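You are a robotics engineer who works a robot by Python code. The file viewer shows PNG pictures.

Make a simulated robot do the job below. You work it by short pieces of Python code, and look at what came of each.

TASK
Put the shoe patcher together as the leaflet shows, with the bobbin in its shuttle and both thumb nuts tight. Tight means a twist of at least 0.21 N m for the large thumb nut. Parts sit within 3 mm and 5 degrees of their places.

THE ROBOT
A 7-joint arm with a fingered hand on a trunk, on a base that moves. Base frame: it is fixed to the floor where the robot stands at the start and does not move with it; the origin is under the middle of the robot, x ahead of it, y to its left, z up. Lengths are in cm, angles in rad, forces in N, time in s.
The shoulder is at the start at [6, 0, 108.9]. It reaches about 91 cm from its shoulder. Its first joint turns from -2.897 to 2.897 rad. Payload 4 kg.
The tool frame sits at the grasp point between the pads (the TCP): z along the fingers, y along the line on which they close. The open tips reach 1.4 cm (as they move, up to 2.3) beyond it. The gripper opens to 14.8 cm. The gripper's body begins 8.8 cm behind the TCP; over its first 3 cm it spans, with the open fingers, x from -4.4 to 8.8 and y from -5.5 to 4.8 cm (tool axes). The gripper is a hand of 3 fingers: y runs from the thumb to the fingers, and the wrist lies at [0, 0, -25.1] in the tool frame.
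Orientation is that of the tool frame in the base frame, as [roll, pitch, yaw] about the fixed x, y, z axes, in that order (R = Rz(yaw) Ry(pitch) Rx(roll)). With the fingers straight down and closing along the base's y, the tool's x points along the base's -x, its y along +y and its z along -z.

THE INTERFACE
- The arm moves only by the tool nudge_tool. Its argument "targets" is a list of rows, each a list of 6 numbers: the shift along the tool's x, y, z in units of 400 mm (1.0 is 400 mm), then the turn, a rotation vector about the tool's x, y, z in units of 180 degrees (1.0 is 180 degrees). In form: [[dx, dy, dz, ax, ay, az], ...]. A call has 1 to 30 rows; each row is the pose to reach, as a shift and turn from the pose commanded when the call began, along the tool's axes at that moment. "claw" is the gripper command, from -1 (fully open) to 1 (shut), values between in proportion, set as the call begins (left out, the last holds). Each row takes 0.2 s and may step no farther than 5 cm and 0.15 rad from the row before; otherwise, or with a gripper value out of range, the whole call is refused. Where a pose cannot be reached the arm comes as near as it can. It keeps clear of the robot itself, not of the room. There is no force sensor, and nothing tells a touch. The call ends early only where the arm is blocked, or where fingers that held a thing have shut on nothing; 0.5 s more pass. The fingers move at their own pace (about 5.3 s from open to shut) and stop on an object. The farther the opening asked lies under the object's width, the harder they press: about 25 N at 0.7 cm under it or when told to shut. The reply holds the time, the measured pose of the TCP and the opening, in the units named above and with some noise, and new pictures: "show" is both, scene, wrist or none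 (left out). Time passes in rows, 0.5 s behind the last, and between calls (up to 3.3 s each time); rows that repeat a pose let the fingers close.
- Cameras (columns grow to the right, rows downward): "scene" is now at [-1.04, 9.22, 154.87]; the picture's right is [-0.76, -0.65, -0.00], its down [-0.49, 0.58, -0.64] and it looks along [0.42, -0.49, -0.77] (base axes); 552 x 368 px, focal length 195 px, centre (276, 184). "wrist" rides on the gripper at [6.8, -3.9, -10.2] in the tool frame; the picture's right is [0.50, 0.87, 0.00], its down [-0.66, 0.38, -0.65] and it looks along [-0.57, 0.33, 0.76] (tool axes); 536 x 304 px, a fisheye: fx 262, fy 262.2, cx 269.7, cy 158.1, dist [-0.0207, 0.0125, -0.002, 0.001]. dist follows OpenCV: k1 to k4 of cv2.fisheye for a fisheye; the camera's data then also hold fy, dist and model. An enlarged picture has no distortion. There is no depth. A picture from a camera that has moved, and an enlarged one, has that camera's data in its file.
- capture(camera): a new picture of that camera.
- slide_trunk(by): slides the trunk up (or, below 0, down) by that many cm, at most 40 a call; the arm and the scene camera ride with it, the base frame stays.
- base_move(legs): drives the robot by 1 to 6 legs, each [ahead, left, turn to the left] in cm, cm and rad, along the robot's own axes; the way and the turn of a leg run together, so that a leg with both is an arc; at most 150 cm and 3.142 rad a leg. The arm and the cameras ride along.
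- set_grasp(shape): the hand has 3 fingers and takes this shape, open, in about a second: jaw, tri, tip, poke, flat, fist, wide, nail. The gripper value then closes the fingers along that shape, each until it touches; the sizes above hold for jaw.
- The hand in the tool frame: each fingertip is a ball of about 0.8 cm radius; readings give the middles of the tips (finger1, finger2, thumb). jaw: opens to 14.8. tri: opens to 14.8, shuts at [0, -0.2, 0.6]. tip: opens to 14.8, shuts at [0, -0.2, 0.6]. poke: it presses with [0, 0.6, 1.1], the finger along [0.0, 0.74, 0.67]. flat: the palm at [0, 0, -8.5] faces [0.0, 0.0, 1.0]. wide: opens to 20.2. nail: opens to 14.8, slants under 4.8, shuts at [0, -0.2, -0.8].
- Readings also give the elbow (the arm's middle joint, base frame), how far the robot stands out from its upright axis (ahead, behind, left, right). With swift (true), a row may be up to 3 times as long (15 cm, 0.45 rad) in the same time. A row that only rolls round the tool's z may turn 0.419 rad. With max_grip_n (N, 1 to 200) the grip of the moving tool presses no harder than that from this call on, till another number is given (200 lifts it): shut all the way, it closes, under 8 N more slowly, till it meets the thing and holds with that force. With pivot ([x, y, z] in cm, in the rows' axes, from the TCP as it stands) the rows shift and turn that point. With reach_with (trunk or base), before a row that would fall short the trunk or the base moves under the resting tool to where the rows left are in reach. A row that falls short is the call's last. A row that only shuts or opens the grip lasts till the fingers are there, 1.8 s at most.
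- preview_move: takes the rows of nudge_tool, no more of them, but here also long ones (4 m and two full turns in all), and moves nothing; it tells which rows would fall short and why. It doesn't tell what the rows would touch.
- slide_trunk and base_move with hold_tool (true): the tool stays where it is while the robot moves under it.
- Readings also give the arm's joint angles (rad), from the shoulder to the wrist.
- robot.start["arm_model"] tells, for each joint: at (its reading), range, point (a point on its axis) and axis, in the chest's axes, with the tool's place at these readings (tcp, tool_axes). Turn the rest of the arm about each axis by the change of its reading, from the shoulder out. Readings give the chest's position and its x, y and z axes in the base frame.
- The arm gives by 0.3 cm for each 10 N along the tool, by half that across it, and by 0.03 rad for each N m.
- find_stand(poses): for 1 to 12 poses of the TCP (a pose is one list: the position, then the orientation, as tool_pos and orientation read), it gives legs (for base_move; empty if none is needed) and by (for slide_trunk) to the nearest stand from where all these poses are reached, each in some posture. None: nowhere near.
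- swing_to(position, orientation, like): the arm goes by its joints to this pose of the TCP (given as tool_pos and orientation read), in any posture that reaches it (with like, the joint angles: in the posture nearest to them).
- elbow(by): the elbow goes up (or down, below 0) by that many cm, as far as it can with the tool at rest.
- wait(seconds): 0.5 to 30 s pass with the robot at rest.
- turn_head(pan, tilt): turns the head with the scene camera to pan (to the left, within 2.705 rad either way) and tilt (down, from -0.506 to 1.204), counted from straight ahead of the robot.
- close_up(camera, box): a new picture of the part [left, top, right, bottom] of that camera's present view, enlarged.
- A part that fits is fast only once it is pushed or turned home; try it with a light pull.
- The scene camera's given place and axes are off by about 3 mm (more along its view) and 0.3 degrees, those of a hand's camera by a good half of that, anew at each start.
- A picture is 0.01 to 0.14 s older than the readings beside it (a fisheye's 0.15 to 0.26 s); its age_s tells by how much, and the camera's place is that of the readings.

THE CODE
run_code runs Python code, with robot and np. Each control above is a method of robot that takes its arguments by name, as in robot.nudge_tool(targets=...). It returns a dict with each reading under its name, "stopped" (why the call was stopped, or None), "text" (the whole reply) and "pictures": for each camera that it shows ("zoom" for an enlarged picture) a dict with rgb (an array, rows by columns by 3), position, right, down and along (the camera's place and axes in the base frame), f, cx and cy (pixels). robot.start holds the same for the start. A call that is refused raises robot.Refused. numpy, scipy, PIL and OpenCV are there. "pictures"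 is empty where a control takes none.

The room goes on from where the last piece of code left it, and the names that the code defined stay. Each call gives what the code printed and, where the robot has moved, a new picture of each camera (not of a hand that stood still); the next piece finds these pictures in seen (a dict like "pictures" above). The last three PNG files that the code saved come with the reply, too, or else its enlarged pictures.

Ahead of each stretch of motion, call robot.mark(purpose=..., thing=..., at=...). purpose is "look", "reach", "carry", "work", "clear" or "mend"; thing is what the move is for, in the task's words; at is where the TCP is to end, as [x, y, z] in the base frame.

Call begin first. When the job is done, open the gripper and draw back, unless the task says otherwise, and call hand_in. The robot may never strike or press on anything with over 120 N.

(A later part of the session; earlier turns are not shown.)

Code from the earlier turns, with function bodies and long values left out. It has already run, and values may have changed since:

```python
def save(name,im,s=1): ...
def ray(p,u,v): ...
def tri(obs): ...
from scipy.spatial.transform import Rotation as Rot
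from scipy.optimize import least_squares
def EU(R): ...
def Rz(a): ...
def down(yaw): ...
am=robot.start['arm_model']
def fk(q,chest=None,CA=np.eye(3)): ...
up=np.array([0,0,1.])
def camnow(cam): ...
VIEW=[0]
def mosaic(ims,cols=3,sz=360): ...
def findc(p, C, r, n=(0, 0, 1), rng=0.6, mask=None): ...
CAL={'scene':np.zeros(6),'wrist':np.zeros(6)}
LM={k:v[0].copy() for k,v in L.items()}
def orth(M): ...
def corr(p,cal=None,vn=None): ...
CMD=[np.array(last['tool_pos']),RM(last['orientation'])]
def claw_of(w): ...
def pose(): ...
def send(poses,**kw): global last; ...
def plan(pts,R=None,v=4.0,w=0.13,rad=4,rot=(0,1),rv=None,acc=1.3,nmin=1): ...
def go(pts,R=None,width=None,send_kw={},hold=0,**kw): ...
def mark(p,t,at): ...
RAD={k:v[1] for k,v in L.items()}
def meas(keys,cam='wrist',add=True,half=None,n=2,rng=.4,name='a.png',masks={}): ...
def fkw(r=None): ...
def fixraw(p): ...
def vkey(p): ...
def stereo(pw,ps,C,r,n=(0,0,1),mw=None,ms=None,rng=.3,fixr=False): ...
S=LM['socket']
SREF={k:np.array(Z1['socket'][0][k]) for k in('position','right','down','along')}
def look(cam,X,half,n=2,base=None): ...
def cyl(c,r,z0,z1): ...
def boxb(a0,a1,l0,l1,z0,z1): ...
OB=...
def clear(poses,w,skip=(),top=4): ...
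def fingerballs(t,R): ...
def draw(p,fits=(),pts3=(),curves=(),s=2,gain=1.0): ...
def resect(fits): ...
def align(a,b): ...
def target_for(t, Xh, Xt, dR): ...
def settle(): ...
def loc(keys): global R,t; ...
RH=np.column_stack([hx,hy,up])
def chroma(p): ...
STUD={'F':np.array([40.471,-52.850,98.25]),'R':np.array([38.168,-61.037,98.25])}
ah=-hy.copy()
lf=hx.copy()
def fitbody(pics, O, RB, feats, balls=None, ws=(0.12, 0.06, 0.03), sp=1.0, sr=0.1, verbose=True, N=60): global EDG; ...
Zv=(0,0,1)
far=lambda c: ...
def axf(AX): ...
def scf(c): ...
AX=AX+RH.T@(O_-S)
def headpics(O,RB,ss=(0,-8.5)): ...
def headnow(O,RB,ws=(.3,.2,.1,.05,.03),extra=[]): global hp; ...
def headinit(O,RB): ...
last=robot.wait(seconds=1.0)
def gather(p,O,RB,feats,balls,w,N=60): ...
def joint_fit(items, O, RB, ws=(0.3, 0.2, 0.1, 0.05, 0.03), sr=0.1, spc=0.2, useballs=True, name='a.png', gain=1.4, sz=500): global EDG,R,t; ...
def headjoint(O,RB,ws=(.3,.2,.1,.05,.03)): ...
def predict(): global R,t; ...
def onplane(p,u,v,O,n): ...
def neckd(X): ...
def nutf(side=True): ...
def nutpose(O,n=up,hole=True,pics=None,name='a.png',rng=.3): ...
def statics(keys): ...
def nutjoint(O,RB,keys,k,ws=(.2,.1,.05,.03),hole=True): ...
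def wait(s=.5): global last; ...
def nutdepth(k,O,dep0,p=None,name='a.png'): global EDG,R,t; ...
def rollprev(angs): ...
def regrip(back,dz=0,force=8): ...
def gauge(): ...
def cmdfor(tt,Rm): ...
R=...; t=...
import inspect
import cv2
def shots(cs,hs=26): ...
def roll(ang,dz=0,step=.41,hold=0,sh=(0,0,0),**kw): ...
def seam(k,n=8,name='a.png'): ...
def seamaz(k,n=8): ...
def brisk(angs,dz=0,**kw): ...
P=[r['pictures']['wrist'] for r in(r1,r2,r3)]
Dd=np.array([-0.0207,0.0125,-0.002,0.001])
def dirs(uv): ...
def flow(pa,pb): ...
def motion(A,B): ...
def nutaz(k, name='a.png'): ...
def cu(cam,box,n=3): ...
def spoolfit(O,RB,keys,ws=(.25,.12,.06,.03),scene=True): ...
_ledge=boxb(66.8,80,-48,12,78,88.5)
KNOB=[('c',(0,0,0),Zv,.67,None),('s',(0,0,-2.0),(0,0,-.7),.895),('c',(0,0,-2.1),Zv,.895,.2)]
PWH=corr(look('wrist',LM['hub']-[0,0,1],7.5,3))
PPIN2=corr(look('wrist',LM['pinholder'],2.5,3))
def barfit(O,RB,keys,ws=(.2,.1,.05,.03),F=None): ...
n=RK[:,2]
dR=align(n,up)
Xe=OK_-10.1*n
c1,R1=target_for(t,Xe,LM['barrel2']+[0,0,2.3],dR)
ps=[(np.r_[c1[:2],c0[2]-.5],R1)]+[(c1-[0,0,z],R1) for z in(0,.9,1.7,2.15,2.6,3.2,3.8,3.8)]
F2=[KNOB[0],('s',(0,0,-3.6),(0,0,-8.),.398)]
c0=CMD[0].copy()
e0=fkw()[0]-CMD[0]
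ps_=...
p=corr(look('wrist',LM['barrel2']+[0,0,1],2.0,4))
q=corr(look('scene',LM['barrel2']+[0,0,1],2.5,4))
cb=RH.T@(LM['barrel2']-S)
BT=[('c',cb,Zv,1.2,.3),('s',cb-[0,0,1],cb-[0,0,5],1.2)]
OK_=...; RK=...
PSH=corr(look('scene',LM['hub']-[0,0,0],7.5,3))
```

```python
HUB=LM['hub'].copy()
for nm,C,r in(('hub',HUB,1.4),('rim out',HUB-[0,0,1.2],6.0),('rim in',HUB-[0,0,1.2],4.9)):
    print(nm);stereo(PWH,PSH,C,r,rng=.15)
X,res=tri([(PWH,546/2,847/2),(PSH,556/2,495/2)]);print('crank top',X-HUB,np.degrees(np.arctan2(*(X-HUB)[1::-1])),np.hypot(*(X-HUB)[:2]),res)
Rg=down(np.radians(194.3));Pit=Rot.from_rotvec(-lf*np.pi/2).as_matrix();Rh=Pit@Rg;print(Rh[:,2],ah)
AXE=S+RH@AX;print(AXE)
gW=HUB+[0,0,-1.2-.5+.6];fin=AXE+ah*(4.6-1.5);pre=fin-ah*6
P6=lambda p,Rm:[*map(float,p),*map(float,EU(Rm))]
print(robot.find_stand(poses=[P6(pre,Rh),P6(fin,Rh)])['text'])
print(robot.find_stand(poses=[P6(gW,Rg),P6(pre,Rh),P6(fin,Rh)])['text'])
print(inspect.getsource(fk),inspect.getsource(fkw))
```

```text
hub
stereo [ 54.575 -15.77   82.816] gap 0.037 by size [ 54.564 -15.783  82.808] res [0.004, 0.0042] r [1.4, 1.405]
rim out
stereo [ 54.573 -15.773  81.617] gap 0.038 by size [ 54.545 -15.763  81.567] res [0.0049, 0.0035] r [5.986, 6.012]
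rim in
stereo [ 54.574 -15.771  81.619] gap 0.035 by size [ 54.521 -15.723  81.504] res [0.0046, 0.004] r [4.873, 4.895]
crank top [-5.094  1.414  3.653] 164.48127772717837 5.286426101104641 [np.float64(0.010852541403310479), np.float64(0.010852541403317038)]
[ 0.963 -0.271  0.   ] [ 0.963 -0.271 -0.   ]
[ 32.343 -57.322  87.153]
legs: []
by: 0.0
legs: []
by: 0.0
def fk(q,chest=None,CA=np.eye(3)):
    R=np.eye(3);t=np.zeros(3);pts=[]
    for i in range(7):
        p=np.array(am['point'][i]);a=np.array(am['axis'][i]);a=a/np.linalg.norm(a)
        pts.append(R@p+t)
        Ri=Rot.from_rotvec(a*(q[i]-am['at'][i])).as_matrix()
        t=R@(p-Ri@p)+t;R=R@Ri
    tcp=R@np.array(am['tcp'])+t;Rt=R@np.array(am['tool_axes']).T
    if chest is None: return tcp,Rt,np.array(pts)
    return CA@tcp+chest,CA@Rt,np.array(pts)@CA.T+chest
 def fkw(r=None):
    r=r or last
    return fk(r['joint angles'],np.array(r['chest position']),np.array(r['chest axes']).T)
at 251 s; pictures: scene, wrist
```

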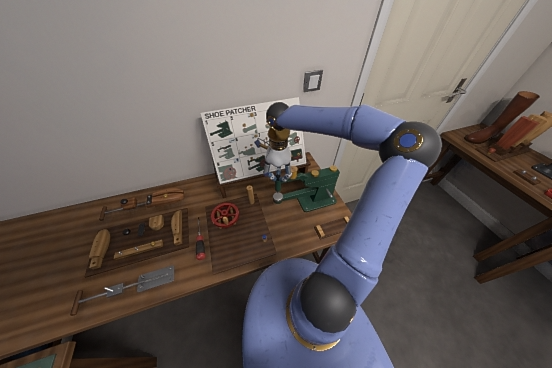

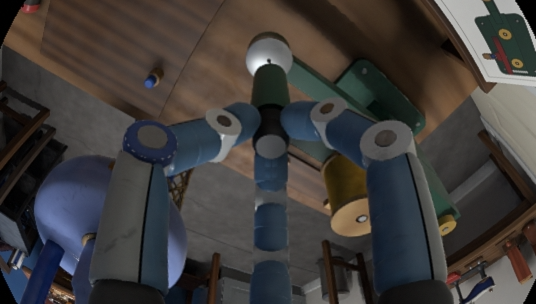

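```python
def pit(a,Rm): return Rot.from_rotvec(-lf*np.radians(a)).as_matrix()@Rm
def al(a,l,z): return ah*a+lf*l+[0,0,z]
print(pre@ah,pre@lf,gW@ah,gW@lf)
way=[(CMD[0]+[0,0,4],CMD[1]),(gW+[0,0,15],Rg),(gW,Rg),(gW+[0,0,4],Rg),(al(46,-5,91),pit(10,Rg)),(al(39,-22,93),pit(45,Rg)),(al(39,-40,91),pit(80,Rg)),(pre,Rh),(fin,Rh)]
print(send(way,preview=True))
CH=np.array(last['chest position']);CA_=np.array(last['chest axes']).T;lim=np.array(am['range'])
def ik(p,Rm,q0,ch=None,ca=None,wq=.3):
    ch=CH if ch is None else ch;ca=CA_ if ca is None else ca
    def f(q):
        a,b,_=fk(q,ch,ca);return np.r_[a-p,20*Rot.from_matrix(b@Rm.T).as_rotvec(),wq*(q-q0)]
    s=least_squares(f,np.clip(q0,lim[:,0]+1e-3,lim[:,1]-1e-3),bounds=(lim[:,0],lim[:,1]));return s.x,np.linalg.norm(s.fun[:6])
rng=np.random.default_rng(0)
for pz in(pre,):
  sols=[]
  for i in range(40):
    q,e=ik(pz,Rh,rng.uniform(lim[:,0],lim[:,1]),wq=.02)
    if e<.05: sols.append(np.r_[q,fk(q,CH,CA_)[2][3]])
  print(np.round(sorted(sols,key=lambda s:s[-1]),2))
```

```text
43.74295540691618 -46.4360983949258 56.761846315198625 -0.412523349465826
would fall short: row 6, 7, 8, 9 (row 6: joint 4 at its end (1 is at the shoulder); short by 11.8 cm and 0.384 rad; another posture of the arm reaches the last pose; with reach_with the robot looks for a place from which the rows are in reach)
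fingertips at the last pose, as now bent (base frame): [[35.8, -58.1, 88.6], [35.5, -59.4, 86.5], [36.2, -57.0, 86.4]]
[[  2.59   2.06   1.05   2.24   2.73  -0.19   2.33 -22.23 -33.09  91.21]
 [  2.57   2.04   1.04   2.24   2.86  -0.18   2.2  -22.41 -33.55  91.8 ]
 [  2.51   1.95   1.01   2.24  -2.76  -0.19   1.59 -22.96 -35.61  94.46]
 [  2.45   1.85   0.97   2.24  -2.29  -0.25   1.15 -23.09 -37.75  97.26]
 [  2.29   1.65   0.86   2.24   1.3    0.49  -2.34 -21.68 -42.65 103.72]
 [  2.27   1.62   0.85   2.24  -1.82  -0.52   0.79 -21.38 -43.17 104.4 ]
 [ -1.03  -1.47  -2.41   2.24  -1.66  -0.75   0.72 -18.14 -46.91 109.42]
 [ -1.03  -1.47  -2.41   2.24   1.48   0.75  -2.42 -18.14 -46.91 109.42]
 [  2.06   1.42   0.68   2.24   1.52   0.82  -2.42 -16.77 -47.99 110.9 ]
 [ -1.21  -1.33  -2.57   2.24  -1.55  -0.99   0.71 -13.29 -50.09 113.78]
 [ -1.21  -1.33  -2.57   2.24  -1.55  -0.99   0.71 -13.29 -50.09 113.78]
 [  1.87   1.29   0.52   2.24   1.62   1.06  -2.42 -11.55 -50.89 114.9 ]
 [  1.75   1.23   0.42   2.24  -1.47  -1.19   0.73  -8.23 -52.09 116.61]
 [  1.72   1.22   0.4    2.24   1.69   1.22  -2.41  -7.36 -52.34 116.97]
 [  0.86   1.21  -0.37   2.24   2.09   2.01  -2.16  17.32 -51.83 117.37]
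 [  0.86   1.21  -0.37   2.24  -1.05  -2.01   0.98  17.31 -51.83 117.37]
 [  1.63   1.19   0.32   2.24  -1.42  -1.31   0.74  -4.77 -52.96 117.89]
 [  1.56   1.17   0.25   2.24  -1.39  -1.38   0.76  -2.6  -53.34 118.49]
 [  1.53   1.17   0.23   2.24   1.76   1.4   -2.38  -1.99 -53.43 118.63]
 [  1.49   1.16   0.19   2.24  -1.36  -1.45   0.77  -0.61 -53.59 118.9 ]
 [  1.2    1.14  -0.06   2.24  -1.24  -1.71   0.84   7.58 -53.69 119.38]
 [  1.28   1.14   0.01   2.24  -1.28  -1.63   0.82   5.31 -53.81 119.44]]
at 251 s; pictures: scene, wrist
```

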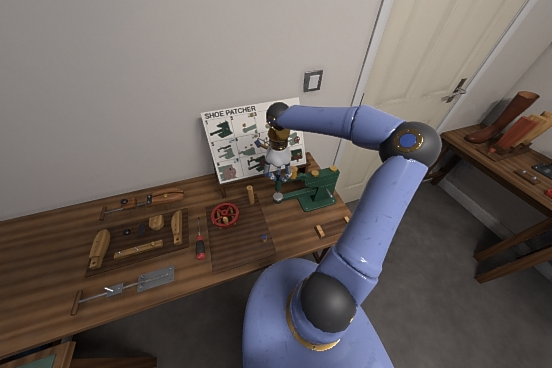

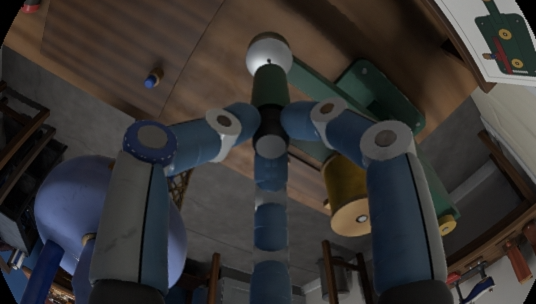

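```python
def best_margin(p,Rm,ch,q0):
    # posture on the present branch with the widest margin to the joint ends
    def f(q):
        a,b,_=fk(q,ch,CA_);mg=np.minimum(q-lim[:,0],lim[:,1]-q);return np.r_[a-p,20*Rot.from_matrix(b@Rm.T).as_rotvec(),.05/(mg+.1)]
    s=least_squares(f,np.clip(q0,lim[:,0]+.02,lim[:,1]-.02),bounds=(lim[:,0],lim[:,1]));q=s.x
    return q,np.linalg.norm(s.fun[:6]),np.minimum(q-lim[:,0],lim[:,1]-q).min()
pinG=LM['pinholder']+[0,0,1.4]
for back,dl,dz in[(15,0,0),(20,0,0),(25,0,0),(30,0,0),(25,-8,0),(20,0,-8),(25,0,-8)]:
    ch=CH-ah*back+lf*dl+[0,0,dz];print('back',back,dl,dz)
    for nm,p,Rm,q0 in[('pre',pre,Rh,[-1.5,-1.3,-2.3,2,-1.4,-.7,.7]),('fin',fin,Rh,[-1.5,-1.3,-2.3,2,-1.4,-.7,.7]),('mid',al(38,-23,92),pit(45,Rg),[-2,-1,-2.3,2,-1.4,.3,1.7])]:
        q,e,mg=best_margin(p,Rm,ch,np.array(q0));print('   ',nm,np.round(q,2),round(e,2),round(mg,2),np.round(fk(q,ch,CA_)[2][3]))
```

```text
back 15 0 0
    pre [-1.62 -1.37 -2.45  2.01 -1.17 -0.98  0.66] 0.02 0.1 [-15. -51. 113.]
    fin [-1.78 -1.37 -2.45  1.87 -1.07 -0.97  0.71] 0.02 0.09 [ -9. -51. 112.]
    mid [-1.78 -1.11 -1.69  2.57 -2.28  0.97  2.66] 0.34 0.0 [ -8. -48. 123.]
back 20 0 0
    pre [-1.76 -1.37 -2.45  1.89 -1.08 -0.97  0.7 ] 0.02 0.09 [-15. -50. 112.]
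    fin [-1.92 -1.39 -2.45  1.72 -1.   -0.94  0.77] 0.02 0.08 [-10. -50. 112.]
    mid [-1.89 -1.09 -1.75  2.42 -2.27  0.91  2.64] 0.01 0.15 [-10. -46. 123.]
back 25 0 0
    pre [-1.89 -1.38 -2.45  1.75 -1.01 -0.95  0.75] 0.02 0.08 [-15. -48. 112.]
    fin [-2.05 -1.41 -2.47  1.55 -0.96 -0.9   0.84] 0.03 0.06 [-10. -47. 111.]
    mid [-2.   -1.07 -1.82  2.24 -2.22  0.83  2.6 ] 0.0 0.32 [-11. -44. 124.]
back 30 0 0
    pre [-2.02 -1.4  -2.46  1.59 -0.97 -0.91  0.82] 0.03 0.07 [-16. -46. 112.]
    fin [-2.18 -1.44 -2.5   1.35 -0.94 -0.84  0.94] 0.05 0.03 [-11. -45. 110.]
    mid [-2.13 -1.05 -1.9   2.06 -2.15  0.74  2.54] 0.0 0.41 [-12. -41. 124.]
back 25 -8 0
    pre [-1.99 -1.37 -2.45  1.92 -0.82 -1.08  0.55] 0.02 0.09 [-14. -55. 113.]
    fin [-2.13 -1.39 -2.45  1.72 -0.76 -1.01  0.63] 0.02 0.08 [-10. -54. 112.]
    mid [-2.22 -1.13 -1.78  2.24 -2.21  1.04  2.7 ] 0.01 0.3 [ -7. -50. 122.]
back 20 0 -8
    pre [-1.66 -1.22 -2.29  2.02 -0.99 -0.86  0.69] 0.0 0.25 [-18. -49. 110.]
    fin [-1.82 -1.24 -2.3   1.85 -0.93 -0.82  0.73] 0.0 0.22 [-13. -49. 109.]
    mid [-1.76 -0.83 -1.55  2.37 -1.92  0.74  2.51] 0.01 0.19 [-13. -41. 123.]
back 25 0 -8
    pre [-1.79 -1.24 -2.3   1.88 -0.93 -0.83  0.72] 0.0 0.23 [-18. -48. 109.]
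    fin [-1.95 -1.27 -2.32  1.68 -0.9  -0.78  0.78] 0.0 0.2 [-13. -47. 108.]
    mid [-1.92 -0.82 -1.7   2.2  -1.88  0.68  2.46] 0.0 0.36 [-14. -39. 123.]
at 251 s; pictures: none, as the robot has not moved
```

```python
OB['bar']=cyl(LM['barrel2'],.9,99.6,101.8)
gW=HUB+[-.03,-.1,-1.2-.55+.62]
pts=[CMD[0]+[0,0,4.5],np.array([50,-25,103.]),gW+[0,0,13],gW+[0,0,2.6]]
ps=[(CMD[0].copy(),CMD[1]),(CMD[0]+[0,0,.05],CMD[1]),(CMD[0]+[0,0,.15],CMD[1])]+plan(pts,Rg,rad=4,rot=(.2,.75),v=2.2,acc=.8)
ws=np.minimum(14,1.5+np.arange(len(ps))*.56);print(len(ps),ws[-6:],clear(ps,ws,top=7),clear([(gW,Rg)],14,top=5));print(send(ps+[(gW,Rg)],preview=True))
```

```text
24 [11.58 12.14 12.7  13.26 13.82 14.  ] [('bar', (-0.27, 'f2', 0)), ('barrel', (-0.0, 'f2', 0)), ('neck', (0.41, 'f2', 0)), ('stand', (0.99, 'f1', 23)), ('wheel', (1.85, 'th', 23)), ('spool', (2.11, 'f2', 0)), ('disc', (2.96, 'f2', 2))] [('stand', (0.41, 'f1', 0)), ('wheel', (0.86, 'th', 0)), ('table', (1.28, 'f1', 0)), ('crank', (3.63, 'body', 0)), ('hub', (5.45, 'th', 0))]
every row is in reach
fingertips at the last pose, as now bent (base frame): [[56.0, -16.1, 81.0], [53.6, -16.8, 81.0], [54.2, -14.4, 81.0]]
at 251 s; pictures: scene, wrist
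```

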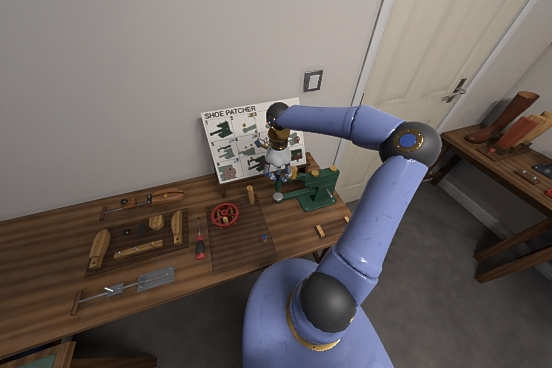

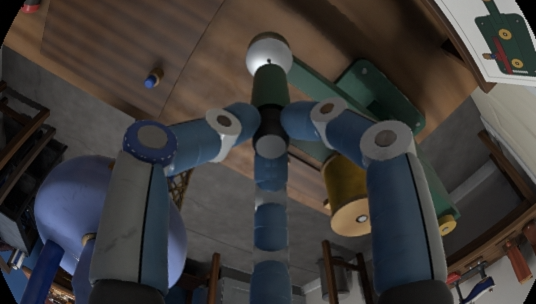

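```python
OB['stand']=lambda X:np.minimum(_ledge(X),np.maximum(-((X@ah-68.6)*np.cos(.35)-(X[:,2]-88.7)*np.sin(.35)),88-X[:,2]))
mark('clear','needle bar',CMD[0]+[0,0,4])
send([(CMD[0],CMD[1])],claw=claw_of(3.2));assert last['width']>2.6
mark('reach','hand wheel',gW)
go(pts,Rg,width=13.7,rad=4,rot=(.2,.75),v=2.3,acc=.9,hold=1)
m=loc(['hub','pinholder']);print('hub in tool',R.T@(HUB-t))
q=corr(look('scene',LM['barrel2']+[0,0,1],3.5,3));save('a.png',mosaic([draw(q,gain=1.6),draw(corr(look('scene',HUB+[0,0,3],12,2)),gain=1.3)],2,600))
```

```text
t 252.7 stop None tcp [ 44.95 -37.21 100.89] err [ 0.021  0.27  -0.153] rot [-0.    -0.    -0.004] w 3.29 
  q [-2.058, -0.806, -1.686, 1.819, -0.84, 1.306, 2.077] elbow [13.57, -44.97, 131.39] tips [[2.01, 1.13, 0.63], [-2.05, 1.11, 0.5], [-0.01, -2.5, 0.54]] chest z 108.59
t 257.2 stop None tcp [ 54.62 -15.72  84.01] err [ 0.116  0.131 -0.204] rot [-0.    -0.001  0.003] w 13.73 
  q [-2.822, -1.145, -2.014, 1.639, -1.134, 1.14, 2.18] elbow [32.45, -36.39, 121.25] tips [[6.65, 3.82, 0.6], [-6.75, 3.77, 0.68], [-0.01, -7.56, 0.55]] chest z 108.63
resect [0.028 0.175 0.13 ] [-0.328 -0.635  0.617] {'hub': 0.0, 'pinholder': 0.0}
true [ 54.401 -15.964  84.06 ] true-cmd [-0.103 -0.112 -0.154] [-0.001  0.     0.003]
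hub in tool [ 0.183 -0.173  1.316]
at 257 s; pictures: scene, wrist, a.png
```

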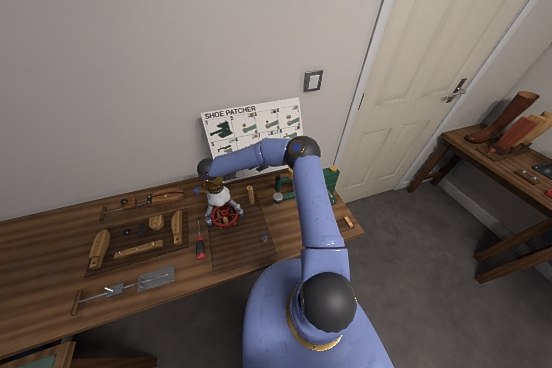

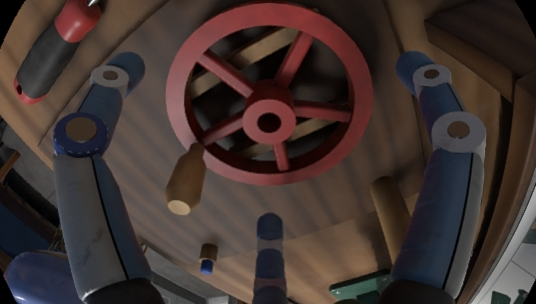

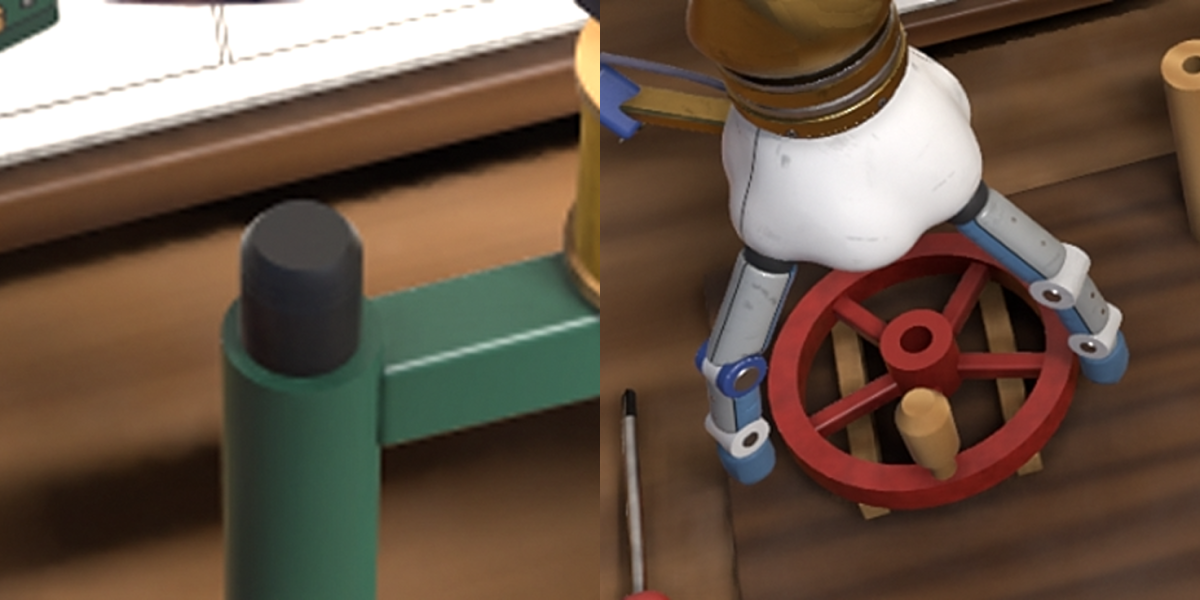

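```python
WH=[('c',(0,0,0),Zv,.638,None),('c',(0,0,0),Zv,1.398,None),('c',(0,0,-1.2),Zv,5.99,None),('c',(0,0,-1.2),Zv,4.89,None)]
def wheelpics(O,n):
    return [corr(look('wrist',O,2.2,3)),corr(look('wrist',O-1.2*n,7.2,3))]
OW,RW=fitbody(wheelpics(HUB,up),HUB,np.eye(3),WH,fingerballs(t,R),ws=(.1,.05,.03));print(RW[:,2])
c0=CMD[0].copy();d=CMD[1]@[.1,-.15,0]
send([(c0+d-[0,0,z],CMD[1]) for z in(.6,1.5,2.2,2.48)])
send([(CMD[0],CMD[1])],claw=1,max_grip_n=12);assert 11<last['width']<12.4
mark('carry','hand wheel',fin)
go([CMD[0]+[0,0,3],CMD[0]+[0,0,7]-ah*4],v=2.2,acc=.7,rad=2,hold=1)
m=loc(['pinholder']);O=t+R@[.08,0,-1.17];pp=wheelpics(O,up)
OW,RW=fitbody(pp,O,np.eye(3),WH,fingerballs(t,R),ws=(.3,.15,.08,.04));print('axis in tool',R.T@RW[:,2],'hub in tool',R.T@(OW-t));save('a.png',mosaic([draw(p,gain=1.5) for p in pp],2,600))
```

```text
body [ 54.559 -15.722  82.794] d [0.025 0.03  0.05 ] rot [0.001 0.    0.089] n [122, 239] med 0.55 sd [0.019 0.018 0.04  0.001 0.001 0.033]
[ 0.    -0.001  1.   ]
t 258.2 stop None tcp [ 54.75 -15.48  81.54] err [ 0.186  0.201 -0.194] rot [ 0.001 -0.001  0.003] w 13.73 
  q [-2.843, -1.183, -2.051, 1.632, -1.168, 1.105, 2.196] elbow [33.23, -36.3, 119.89] tips [[6.65, 3.82, 0.6], [-6.75, 3.77, 0.68], [-0.01, -7.56, 0.55]] chest z 108.63
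t 260.3 stop None tcp [ 54.74 -15.53  81.57] err [ 0.176  0.151 -0.164] rot [ 0.001 -0.001  0.003] w 11.32 
  q [-2.841, -1.183, -2.051, 1.634, -1.168, 1.105, 2.194] elbow [33.23, -36.06, 119.72] tips [[5.45, 3.12, 0.52], [-5.64, 3.22, 0.57], [0.04, -6.53, 0.69]] chest z 108.63
t 262.1 stop None tcp [ 50.91 -14.29  88.57] err [ 0.197  0.309 -0.164] rot [ 0.    -0.003  0.003] w 11.29 
  q [-2.761, -1.021, -1.932, 1.789, -1.065, 1.15, 2.251] elbow [30.21, -36.67, 125.14] tips [[5.45, 3.12, 0.52], [-5.64, 3.22, 0.57], [0.04, -6.53, 0.69]] chest z 108.63
resect [ 0.069  0.111 -0.009] [-0.523 -0.492 -5.467] {'pinholder': 0.0}
true [ 50.795 -14.548  88.711] true-cmd [ 0.082  0.052 -0.024] [-0.001 -0.003  0.008]
body [ 50.902 -14.382  89.848] d [ 0.032  0.143 -0.033] rot [-0.002 -0.002 -0.054] n [132, 230] med 0.68 sd [0.015 0.015 0.026 0.    0.001 0.026]
axis in tool [ 0.001 -0.    -1.   ] hub in tool [ 0.148 -0.13  -1.137]
at 262 s; pictures: scene, wrist, a.png
```

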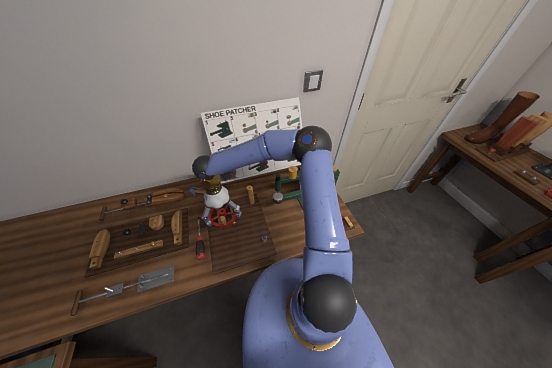

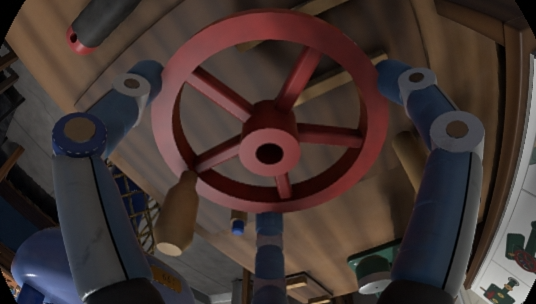

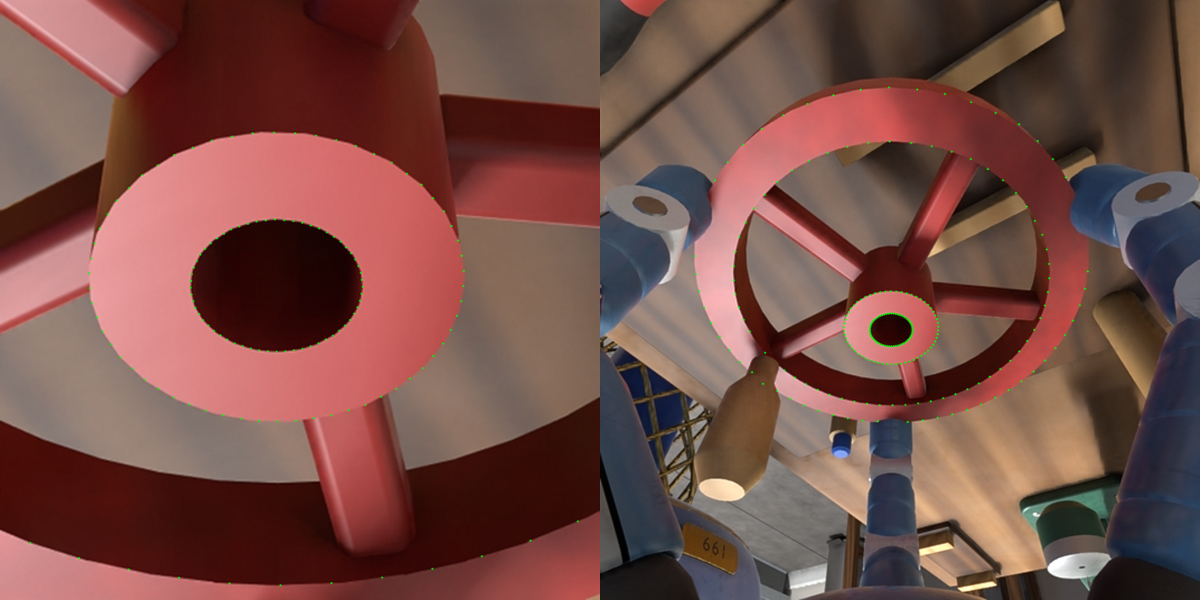

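```python
pp=P[2];M=np.column_stack([pp['right'],pp['down'],pp['along']]);pos=np.array(pp['position'])
A_,L_=np.meshgrid(np.linspace(60,-220,560),np.linspace(120,-160,560),indexing='ij')
X=A_[...,None]*ah+L_[...,None]*lf-pos;Xc=X@M;th=np.arctan2(np.hypot(Xc[...,0],Xc[...,1]),Xc[...,2]);rd=th*(1+Dd[0]*th**2+Dd[1]*th**4+Dd[2]*th**6+Dd[3]*th**8);rr=np.hypot(Xc[...,0],Xc[...,1])
im=cv2.remap(np.asarray(pp['rgb'],np.uint8),(269.7+262*rd*Xc[...,0]/rr).astype(np.float32),(158.1+262.2*rd*Xc[...,1]/rr).astype(np.float32),cv2.INTER_LINEAR)
im=np.clip(im*1.8,0,255).astype(np.uint8)
for a in(4.2,-20): cv2.circle(im,(int((120+19.8)*2),int((60-a)*2)),64,(255,0,0),1)
save('a.png',im)
m=loc(['pinholder','cap2'])
PPW=corr(look('wrist',LM['pinholder']+[0,0,.5],1.6,4));PPS=corr(look('scene',LM['pinholder']+[0,0,.5],2.2,6))
save('b.png',mosaic([draw(p,gain=1.6) for p in(PPW,PPS,PPIN2)],3,536))
```

```text
resect [0.209 0.198 0.22 ] [-2.903  0.896  3.026] {'pinholder': 0.002, 'cap2': 0.001}
true [ 50.713 -14.771  88.594] true-cmd [ 0.    -0.172 -0.14 ] [-0.003 -0.005 -0.001]
at 262 s; pictures: a.png, b.png
```

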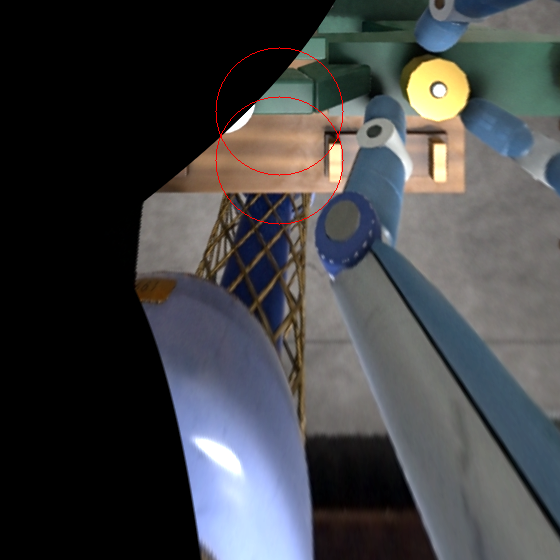

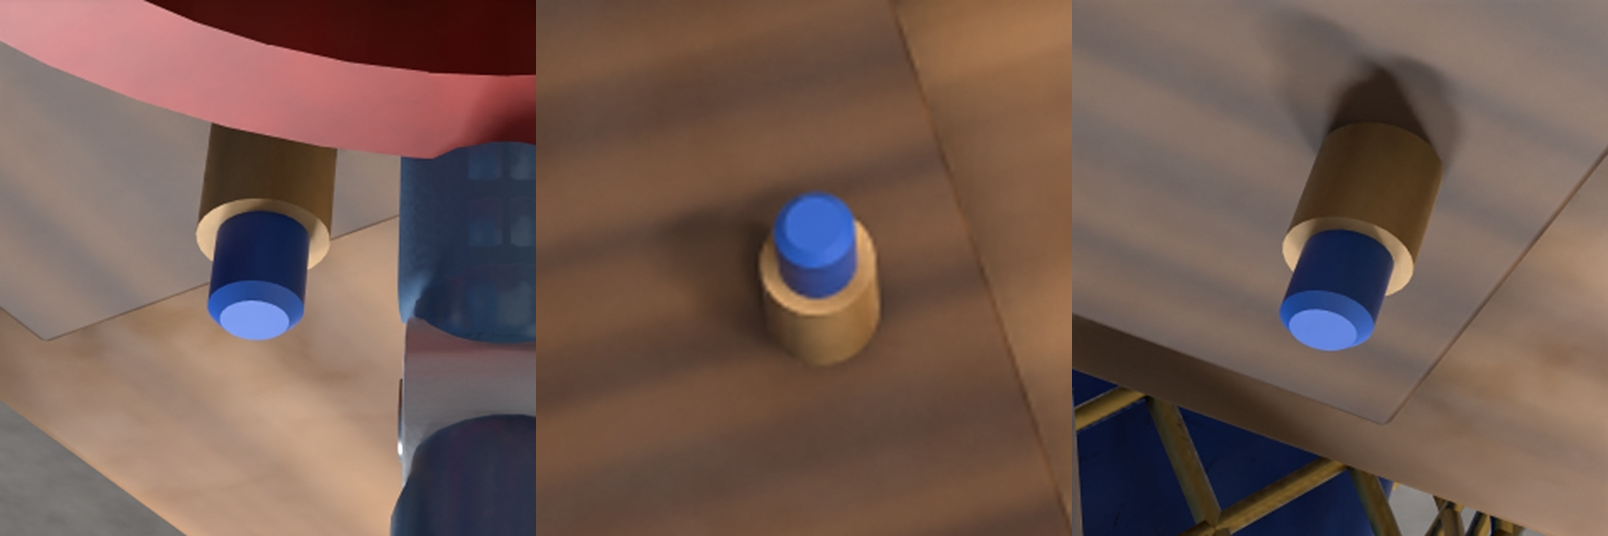

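```python
PH=LM['pinholder']
for p,u in((PPW,(255,320)),(PPIN2,(1322-1072,329))):
    f0=findc(p,PH,1.0,up,rng=.1);d=ray(p,*u);s=np.linalg.lstsq(np.column_stack([d,-up]),f0['C']-p['position'],rcond=None)[0]
    f1=findc(p,f0['C']+up*s[1],.5,up,rng=.1);f2=findc(p,f0['C']+up*(s[1]-.25),.7,up,rng=.1)
    hs=[np.linalg.lstsq(np.column_stack([ray(p,*f['uv']),-up]),f0['C']-p['position'],rcond=None)[0][1] for f in(f1,f2)]
    print(f0['C'],f0['r'],f1['r'],f2['r'],hs)
    stereo(p,PPS,f1['C'],.5,rng=.15)
mark('carry','hand wheel',fin)
hd=last['robot x, y, heading'];print(hd,CMD[0],pose()[0])
prev=dict(last)
last=robot.base_move(legs=[[-24,0,0]]);VIEW[0]+=1;print(last['text'])
```

```text
[ 35.47  -24.43   80.947] 1.0002459479263552 0.5006086983713036 0.7020918799767355 [np.float64(1.3999106235838037), np.float64(1.1983451818142872)]
stereo [ 35.458 -24.482  82.341] gap 0.083 by size [ 35.492 -24.41   82.366] res [0.001, 0.0113] r [0.501, 0.54]
[ 35.438 -24.405  80.993] 1.00102435172092 0.5014092418964148 0.7034295649869416 [np.float64(1.402757461241497), np.float64(1.201261018336963)]
stereo [ 35.451 -24.455  82.419] gap 0.099 by size [ 35.508 -24.411  82.446] res [0.0015, 0.0113] r [0.501, 0.54]
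[-1.34, -20.22, -0.263] [ 50.713 -14.599  88.734] [ 50.91 -14.29  88.57]
clock: 264.1
tool_pos: [27.45, -8.07, 88.57]
orientation: [3.141, -0.003, 0.255]
width: 11.29
shape: jaw
fingertips: [[5.45, 3.12, 0.52], [-5.64, 3.22, 0.57], [0.04, -6.53, 0.69]]
joint angles: [-2.759, -1.021, -1.932, 1.789, -1.065, 1.15, 2.25]
elbow: [6.53, -30.5, 125.17]
trunk travel left (down, up): [-52.3, 6.7]
robot x, y, heading: [-24.44, -14.23, -0.262]
stands out: [56.8, 33.4, 32.5, 31.0]
chest position: [-24.49, -13.97, 108.65]
chest axes: [[0.9662, -0.2579, 0.0001], [0.2579, 0.9662, -0.0002], [0.0, 0.0002, 1.0]]
head pan, tilt: [-0.332, 0.852]
at 264 s; pictures: scene, wrist
```

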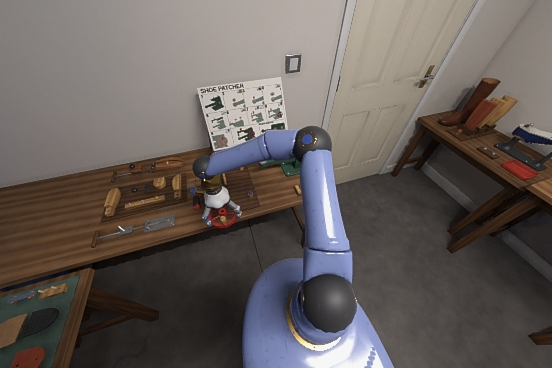

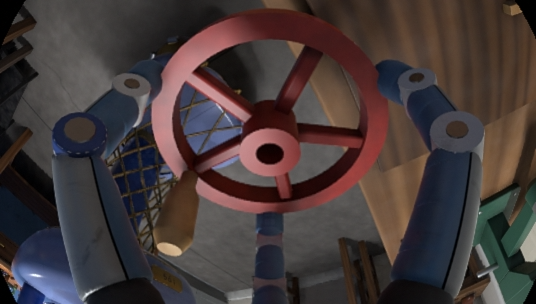

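```python
CMD[0]=CMD[0]+[-23.3,6.15,0];CMD[1]=Rz(.002)@CMD[1]
CH=np.array(last['chest position']);CA_=np.array(last['chest axes']).T
pre=AXE-ah*(1.46+1.6)
pts=[al(38,-20,93),al(43,-41,90),pre-ah*1.5,pre]
ps=plan(pts,Rh,rad=6,rot=(.1,.88),v=3.5,w=.11);print(len(ps));print(send(ps,preview=True))
q=np.array(last['joint angles'])
for p_,R_ in ps[::2]+ps[-1:]:
    q,e=ik(p_,R_,q);print(np.round(q,2),round(e,2),np.round([p_@ah,p_@lf,p_[2]],1))
```

```text
20
would fall short: row 13, 14, 15, 16, 17, 18, 19, 20 (row 13: joint 2, 5 at its end (1 is at the shoulder); short by 0.5 cm and 0.035 rad; another posture of the arm reaches the last pose; with reach_with the robot looks for a place from which the rows are in reach)
fingertips at the last pose, as now bent (base frame): [[30.2, -56.1, 93.4], [28.7, -61.6, 83.8], [31.8, -50.8, 83.8]]
[-2.73 -1.02 -1.92  1.79 -1.06  1.16  2.22] 0.0 [29.1 -1.5 88.9]
[-2.6  -0.99 -1.91  1.81 -1.08  1.14  2.14] 0.0 [31.3 -6.2 90. ]
[-2.44 -0.89 -1.9   1.98 -1.28  0.95  2.22] 0.0 [ 33.7 -11.   91. ]
[-2.27 -0.83 -1.9   2.12 -1.58  0.78  2.38] 0.01 [ 36.  -15.8  92. ]
[-2.09 -0.93 -1.86  2.23 -2.04  0.76  2.61] 0.01 [ 38.  -20.8  92.5]
[-1.91 -1.14 -1.85  2.29 -2.52  0.82  2.72] 0.01 [ 39.4 -26.   92.1]
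[-1.72 -1.47 -1.83  2.27 -2.86  0.82  2.57] 0.4 [ 40.7 -31.3  91.4]
[-1.63 -1.47 -1.83  2.15 -2.86  0.59  2.51] 4.38 [ 41.9 -36.5  90.6]
[-1.57 -1.47 -1.86  1.99 -2.86  0.33  2.45] 8.3 [ 42.6 -41.8  89.4]
[-1.57 -1.47 -1.91  1.85 -2.86  0.18  2.43] 8.62 [ 43.  -46.3  87.2]
[-1.58 -1.47 -1.92  1.83 -2.86  0.17  2.44] 8.63 [ 43.6 -46.4  87.2]
at 264 s; pictures: scene, wrist
```

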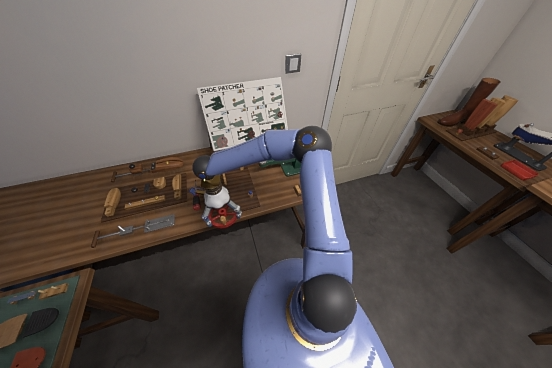

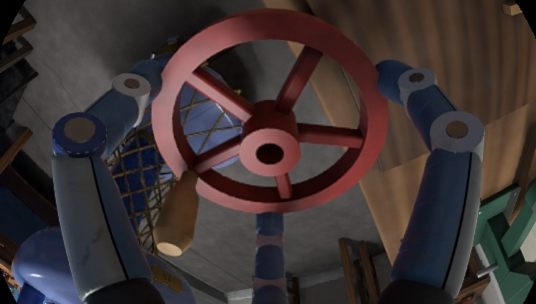

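```python
q0=np.array(last['joint angles']);q0,_=ik(CMD[0],CMD[1],q0)
def jpath(pT,RT,N=20,ch=None,lift=3,qg=[-1.9,-1.35,-2.42,1.75,-1.0,-.95,.75]):
    ch=CH if ch is None else ch
    qa,_=ik(CMD[0],CMD[1],q0,ch);qb,e,mg=best_margin(pT,RT,ch,np.array(qg));out=[]
    for u in np.linspace(0,1,N+1)[1:]:
        q=qa+(qb-qa)*u;p_,R_,_=fk(q,ch,CA_);out.append((p_,R_,q))
    return out,mg
jp,mg=jpath(pre-ah*2+[0,0,1],Rh);print(mg)
for p_,R_,q in jp[1::2]: print(np.round([p_@ah,p_@lf,p_[2]],1),np.round([R_[:,2]@ah,R_[:,2]@lf,R_[2,2]],2),np.round(q,2))
print(send([(a,b) for a,b,_ in jp]+[(pre,Rh),(fin,Rh)],preview=True))
```

```text
0.10860311788307442
[31.8 -1.8 86.4] [ 0.04  0.16 -0.99] [-2.65 -1.05 -1.98  1.8  -1.06  0.94  2.09]
[35.  -3.5 84.8] [ 0.12  0.3  -0.94] [-2.56 -1.09 -2.03  1.81 -1.06  0.73  1.94]
[38.3 -6.  83.8] [ 0.24  0.42 -0.88] [-2.46 -1.12 -2.08  1.82 -1.05  0.52  1.78]
[41.4 -9.5 83.4] [ 0.37  0.49 -0.79] [-2.36 -1.15 -2.13  1.82 -1.05  0.31  1.63]
[ 44.  -13.9  83.4] [ 0.52  0.52 -0.68] [-2.27 -1.19 -2.18  1.83 -1.05  0.1   1.47]
[ 45.9 -19.3  83.9] [ 0.67  0.49 -0.56] [-2.17 -1.22 -2.23  1.84 -1.05 -0.11  1.32]
[ 46.9 -25.5  84.7] [ 0.8   0.42 -0.43] [-2.08 -1.26 -2.28  1.85 -1.04 -0.32  1.17]
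[ 46.6 -32.3  85.8] [ 0.91  0.31 -0.28] [-1.98 -1.29 -2.33  1.85 -1.04 -0.53  1.01]
[ 44.8 -39.4  86.9] [ 0.98  0.17 -0.14] [-1.89 -1.32 -2.38  1.86 -1.04 -0.74  0.86]
[ 41.6 -46.4  88.2] [ 1. -0. -0.] [-1.79 -1.36 -2.43  1.87 -1.04 -0.96  0.7 ]
every row is in reach
fingertips at the last pose, as now bent (base frame): [[36.2, -57.8, 93.4], [34.7, -63.2, 83.8], [37.8, -52.4, 83.8]]
at 264 s; pictures: scene, wrist
```

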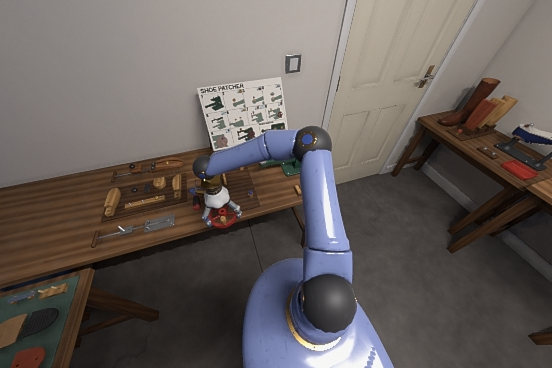

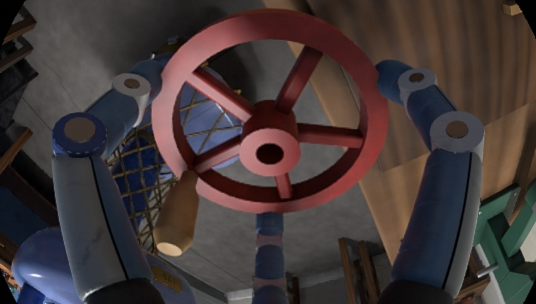

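```python
def jrows(pts,RT,qg,v=2.8,acc=.9,rad=6,tail=0):
    qa,_=ik(CMD[0],CMD[1],np.array(last['joint angles']));qb,e,mg=best_margin(pts[-1],RT,CH,np.array(qg))
    P_=np.array([p for p,_ in plan(pts,None,v=v,acc=acc,rad=rad)]);s=np.cumsum(np.linalg.norm(np.diff(np.vstack([CMD[0],P_]),axis=0),axis=1));s/=s[-1];out=[]
    for p_,u in zip(P_,s):
        ql=qa+(qb-qa)*u
        r_=least_squares(lambda x:np.r_[fk(np.r_[x,ql[4:]],CH,CA_)[0]-p_,.5*(x-ql[:4])],ql[:4]);q=np.r_[r_.x,ql[4:]];out.append((p_,orth(fk(q,CH,CA_)[1]),q))
    out[-1]=(np.array(pts[-1]),RT,out[-1][2]);return out
OB['rest']=boxb(33,42,-55,-33,78,80.5);OB['axle']=boxb(46.6,51.3,-47.1,-45.8,86.5,87.8);OB['plate']=boxb(48,59,-52.5,-35,78,79.7)
for k in('wheel','hub','crank'): OB.pop(k,None)
def wheelclear(poses):
    U=np.array([[5.4*np.cos(a),5.4*np.sin(a),.75] for a in np.linspace(0,2*np.pi,36)]+[[0,0,.6]]);res={}
    for k,d in OB.items(): res[k]=round(min(float(d(U@R_.T+p_).min())-.9 for p_,R_ in poses),1)
    return sorted(res.items(),key=lambda kv:kv[1])[:5]
pre=AXE-ah*(1.46+2.0)
jp=jrows([al(38,-19,93),al(41.5,-39,90),pre],Rh,[-1.9,-1.35,-2.42,1.75,-1.0,-.95,.75])
ps=[(a,b) for a,b,_ in jp]
for p_,R_,q in jp[::2]: print(np.round([p_@ah,p_@lf,p_[2]],1),np.round([R_[:,2]@ah,R_[:,2]@lf,R_[2,2]],2),np.round(q,2))
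print(len(ps),max(Rot.from_matrix(b[1]@a[1].T).magnitude() for a,b in zip([CMD]+ps[:-1],ps)));print(clear(ps,11.4),wheelclear(ps))
print(send(ps+[(fin,Rh)],preview=True))
```

```text
[28.9 -1.3 88.9] [ 0.01  0.01 -1.  ] [-2.72 -1.   -1.93  1.81 -1.06  1.13  2.22]
[30.7 -4.6 89.6] [ 0.1   0.09 -0.99] [-2.58 -0.92 -1.94  1.9  -1.06  0.96  2.11]
[33.1 -9.4 90.8] [ 0.23  0.18 -0.96] [-2.4  -0.84 -1.96  1.99 -1.05  0.73  1.94]
[ 35.5 -14.1  91.9] [ 0.36  0.27 -0.89] [-2.22 -0.8  -1.99  2.05 -1.05  0.49  1.77]
[ 37.6 -19.2  92.5] [ 0.5   0.34 -0.79] [-2.06 -0.82 -2.02  2.08 -1.05  0.26  1.6 ]
[ 38.9 -24.4  92.2] [ 0.64  0.38 -0.67] [-1.93 -0.88 -2.09  2.1  -1.04  0.03  1.43]
[ 39.9 -29.7  91.4] [ 0.77  0.36 -0.53] [-1.85 -0.97 -2.18  2.09 -1.04 -0.21  1.27]
[ 40.8 -35.1  90.6] [ 0.88  0.29 -0.37] [-1.8  -1.08 -2.27  2.06 -1.03 -0.44  1.1 ]
[ 41.8 -40.3  89.3] [ 0.96  0.17 -0.21] [-1.8  -1.2  -2.35  1.98 -1.03 -0.68  0.93]
[ 42.8 -44.8  87.8] [ 1.    0.05 -0.06] [-1.83 -1.33 -2.43  1.86 -1.03 -0.89  0.78]
[ 43.2 -46.4  87.2] [ 1. -0.  0.] [-1.85 -1.38 -2.45  1.8  -1.03 -0.96  0.73]
21 0.121557274740489
[('rest', (1.7, 'body', 20)), ('head', (1.8, 'body', 20)), ('table', (3.27, 'body', 20)), ('axle', (3.31, 'f2', 17))] [('rest', 1.3), ('table', 1.9), ('axle', 1.9), ('head', 2.9), ('plate', 3.7)]
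every row is in reach
fingertips at the last pose, as now bent (base frame): [[36.2, -57.8, 93.4], [34.7, -63.2, 83.8], [37.8, -52.4, 83.8]]
at 264 s; pictures: scene, wrist
```

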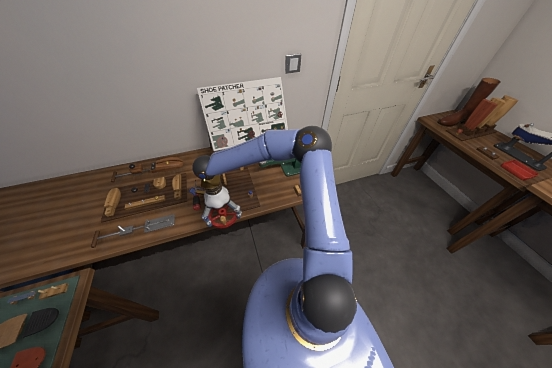

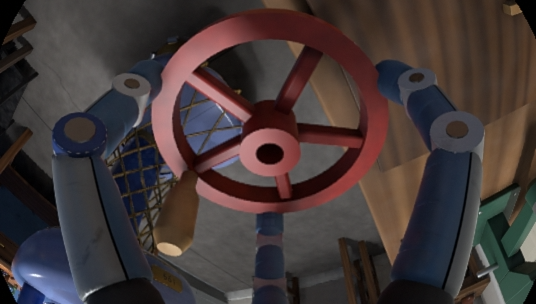

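```python
OB.pop('head')
mark('carry','hand wheel',fin)
send(ps+ps[-1:]);settle()
save('a.png',mosaic([draw(corr(look('wrist',AXE,8,2)),gain=1.5),draw(corr(look('scene',AXE,12,2)),gain=1.5)],2,700))
```

```text
t 269.7 stop None tcp [ 29.14 -55.92  87.17] err [0.128 0.466 0.017] rot [ 0.002 -0.002  0.004] w 11.29 
  q [-1.831, -1.405, -2.419, 1.806, -1.035, -0.941, 0.698] elbow [-16.27, -49.3, 111.79] tips [[5.49, 3.18, 0.66], [-5.72, 3.16, 0.62], [0.04, -6.53, 0.69]] chest z 108.78
at 270 s; pictures: scene, wrist, a.png
```

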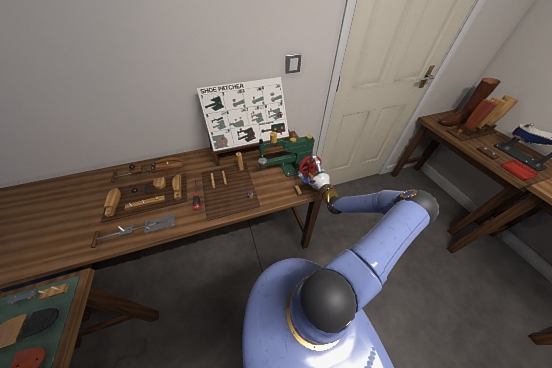

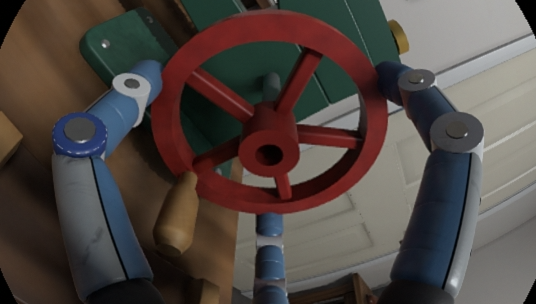

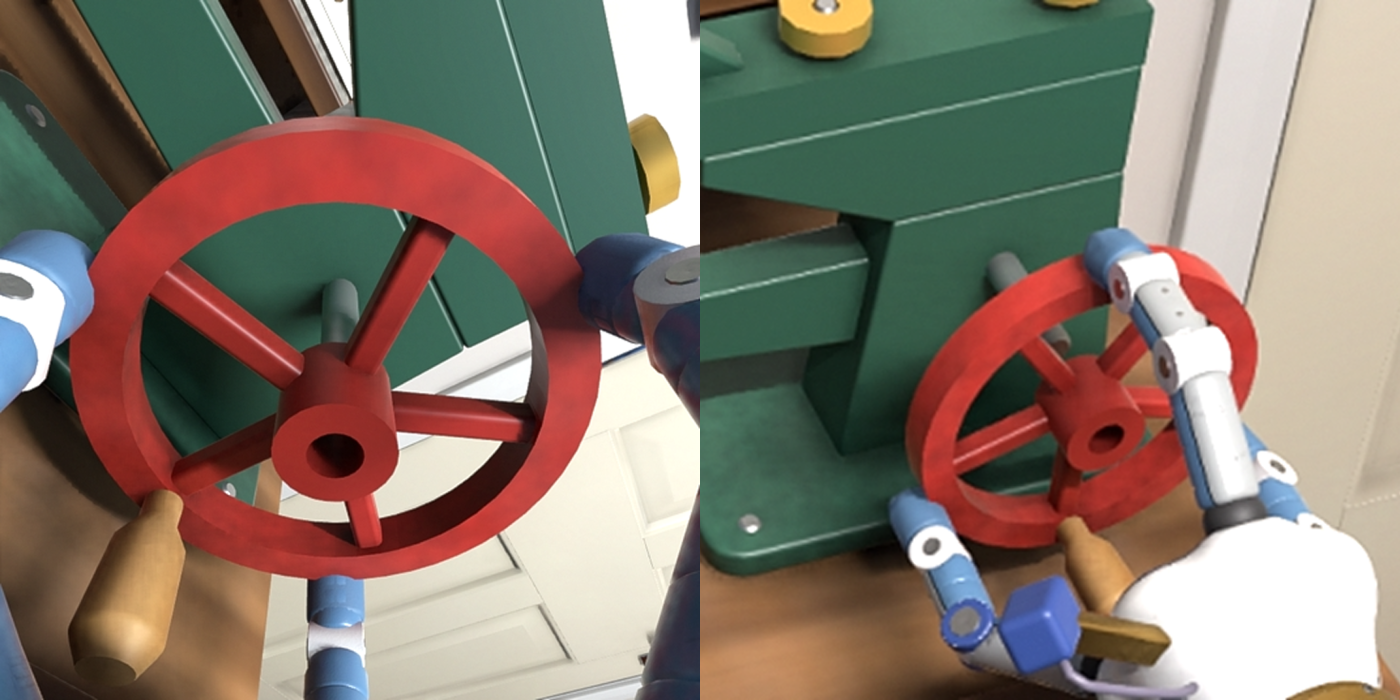

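```python
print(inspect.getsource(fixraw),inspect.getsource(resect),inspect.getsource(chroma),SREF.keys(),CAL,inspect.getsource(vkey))
b=camnow('scene');print(b['position'],b['along'],SREF)
LM['pintop']=PH+[0,0,1.4];RAD['pintop']=.5
LM['spool3']=LM['disc2']+[0,0,3.97];RAD['spool3']=1.7
LM['knob3']=LM['barrel2']+[0,0,2.1];RAD['knob3']=.7
LM['capo']=LM['cap2'].copy();RAD['capo']=2.05
print(LM['studF'],LM['studR'],RAD['studF'],STUD)
m=meas(['cap2','holder','pinholder','studF','studR','spool3'],'scene',add=False,name='a.png',rng=.5)
```

```text
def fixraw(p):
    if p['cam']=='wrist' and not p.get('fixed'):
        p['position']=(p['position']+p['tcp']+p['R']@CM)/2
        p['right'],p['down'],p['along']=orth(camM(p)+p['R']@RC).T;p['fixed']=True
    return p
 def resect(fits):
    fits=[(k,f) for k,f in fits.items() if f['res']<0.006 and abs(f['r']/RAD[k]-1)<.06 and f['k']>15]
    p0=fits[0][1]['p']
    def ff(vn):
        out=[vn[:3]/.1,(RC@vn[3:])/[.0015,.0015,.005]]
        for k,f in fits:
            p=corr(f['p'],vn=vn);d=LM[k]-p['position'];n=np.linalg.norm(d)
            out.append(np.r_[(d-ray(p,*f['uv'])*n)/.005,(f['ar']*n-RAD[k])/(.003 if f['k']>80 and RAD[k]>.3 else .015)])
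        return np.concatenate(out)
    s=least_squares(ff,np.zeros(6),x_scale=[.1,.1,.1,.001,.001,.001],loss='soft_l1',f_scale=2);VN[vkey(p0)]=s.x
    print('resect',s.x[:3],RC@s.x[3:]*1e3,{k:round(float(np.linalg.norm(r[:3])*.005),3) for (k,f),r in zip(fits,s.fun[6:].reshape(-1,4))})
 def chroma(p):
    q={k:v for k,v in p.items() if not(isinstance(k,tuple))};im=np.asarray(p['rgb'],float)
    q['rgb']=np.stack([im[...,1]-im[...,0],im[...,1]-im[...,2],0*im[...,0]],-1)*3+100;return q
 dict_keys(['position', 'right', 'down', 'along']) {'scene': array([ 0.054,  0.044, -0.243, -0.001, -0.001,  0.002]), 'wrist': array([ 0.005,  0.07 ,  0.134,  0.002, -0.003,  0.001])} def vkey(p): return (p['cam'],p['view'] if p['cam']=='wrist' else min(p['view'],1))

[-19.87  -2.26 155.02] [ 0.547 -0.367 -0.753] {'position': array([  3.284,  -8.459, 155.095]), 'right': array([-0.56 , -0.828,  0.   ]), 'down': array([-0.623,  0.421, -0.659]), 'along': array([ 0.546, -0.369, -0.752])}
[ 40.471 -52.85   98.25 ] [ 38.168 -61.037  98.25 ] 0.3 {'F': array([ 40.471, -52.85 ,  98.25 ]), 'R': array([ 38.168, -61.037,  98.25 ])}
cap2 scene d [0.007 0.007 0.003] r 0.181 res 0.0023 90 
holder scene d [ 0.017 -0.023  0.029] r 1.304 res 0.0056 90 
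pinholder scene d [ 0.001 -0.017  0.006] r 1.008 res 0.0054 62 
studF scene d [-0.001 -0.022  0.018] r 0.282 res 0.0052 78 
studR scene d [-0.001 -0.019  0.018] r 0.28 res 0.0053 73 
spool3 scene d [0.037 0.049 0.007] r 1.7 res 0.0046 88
at 270 s; pictures: a.png
```

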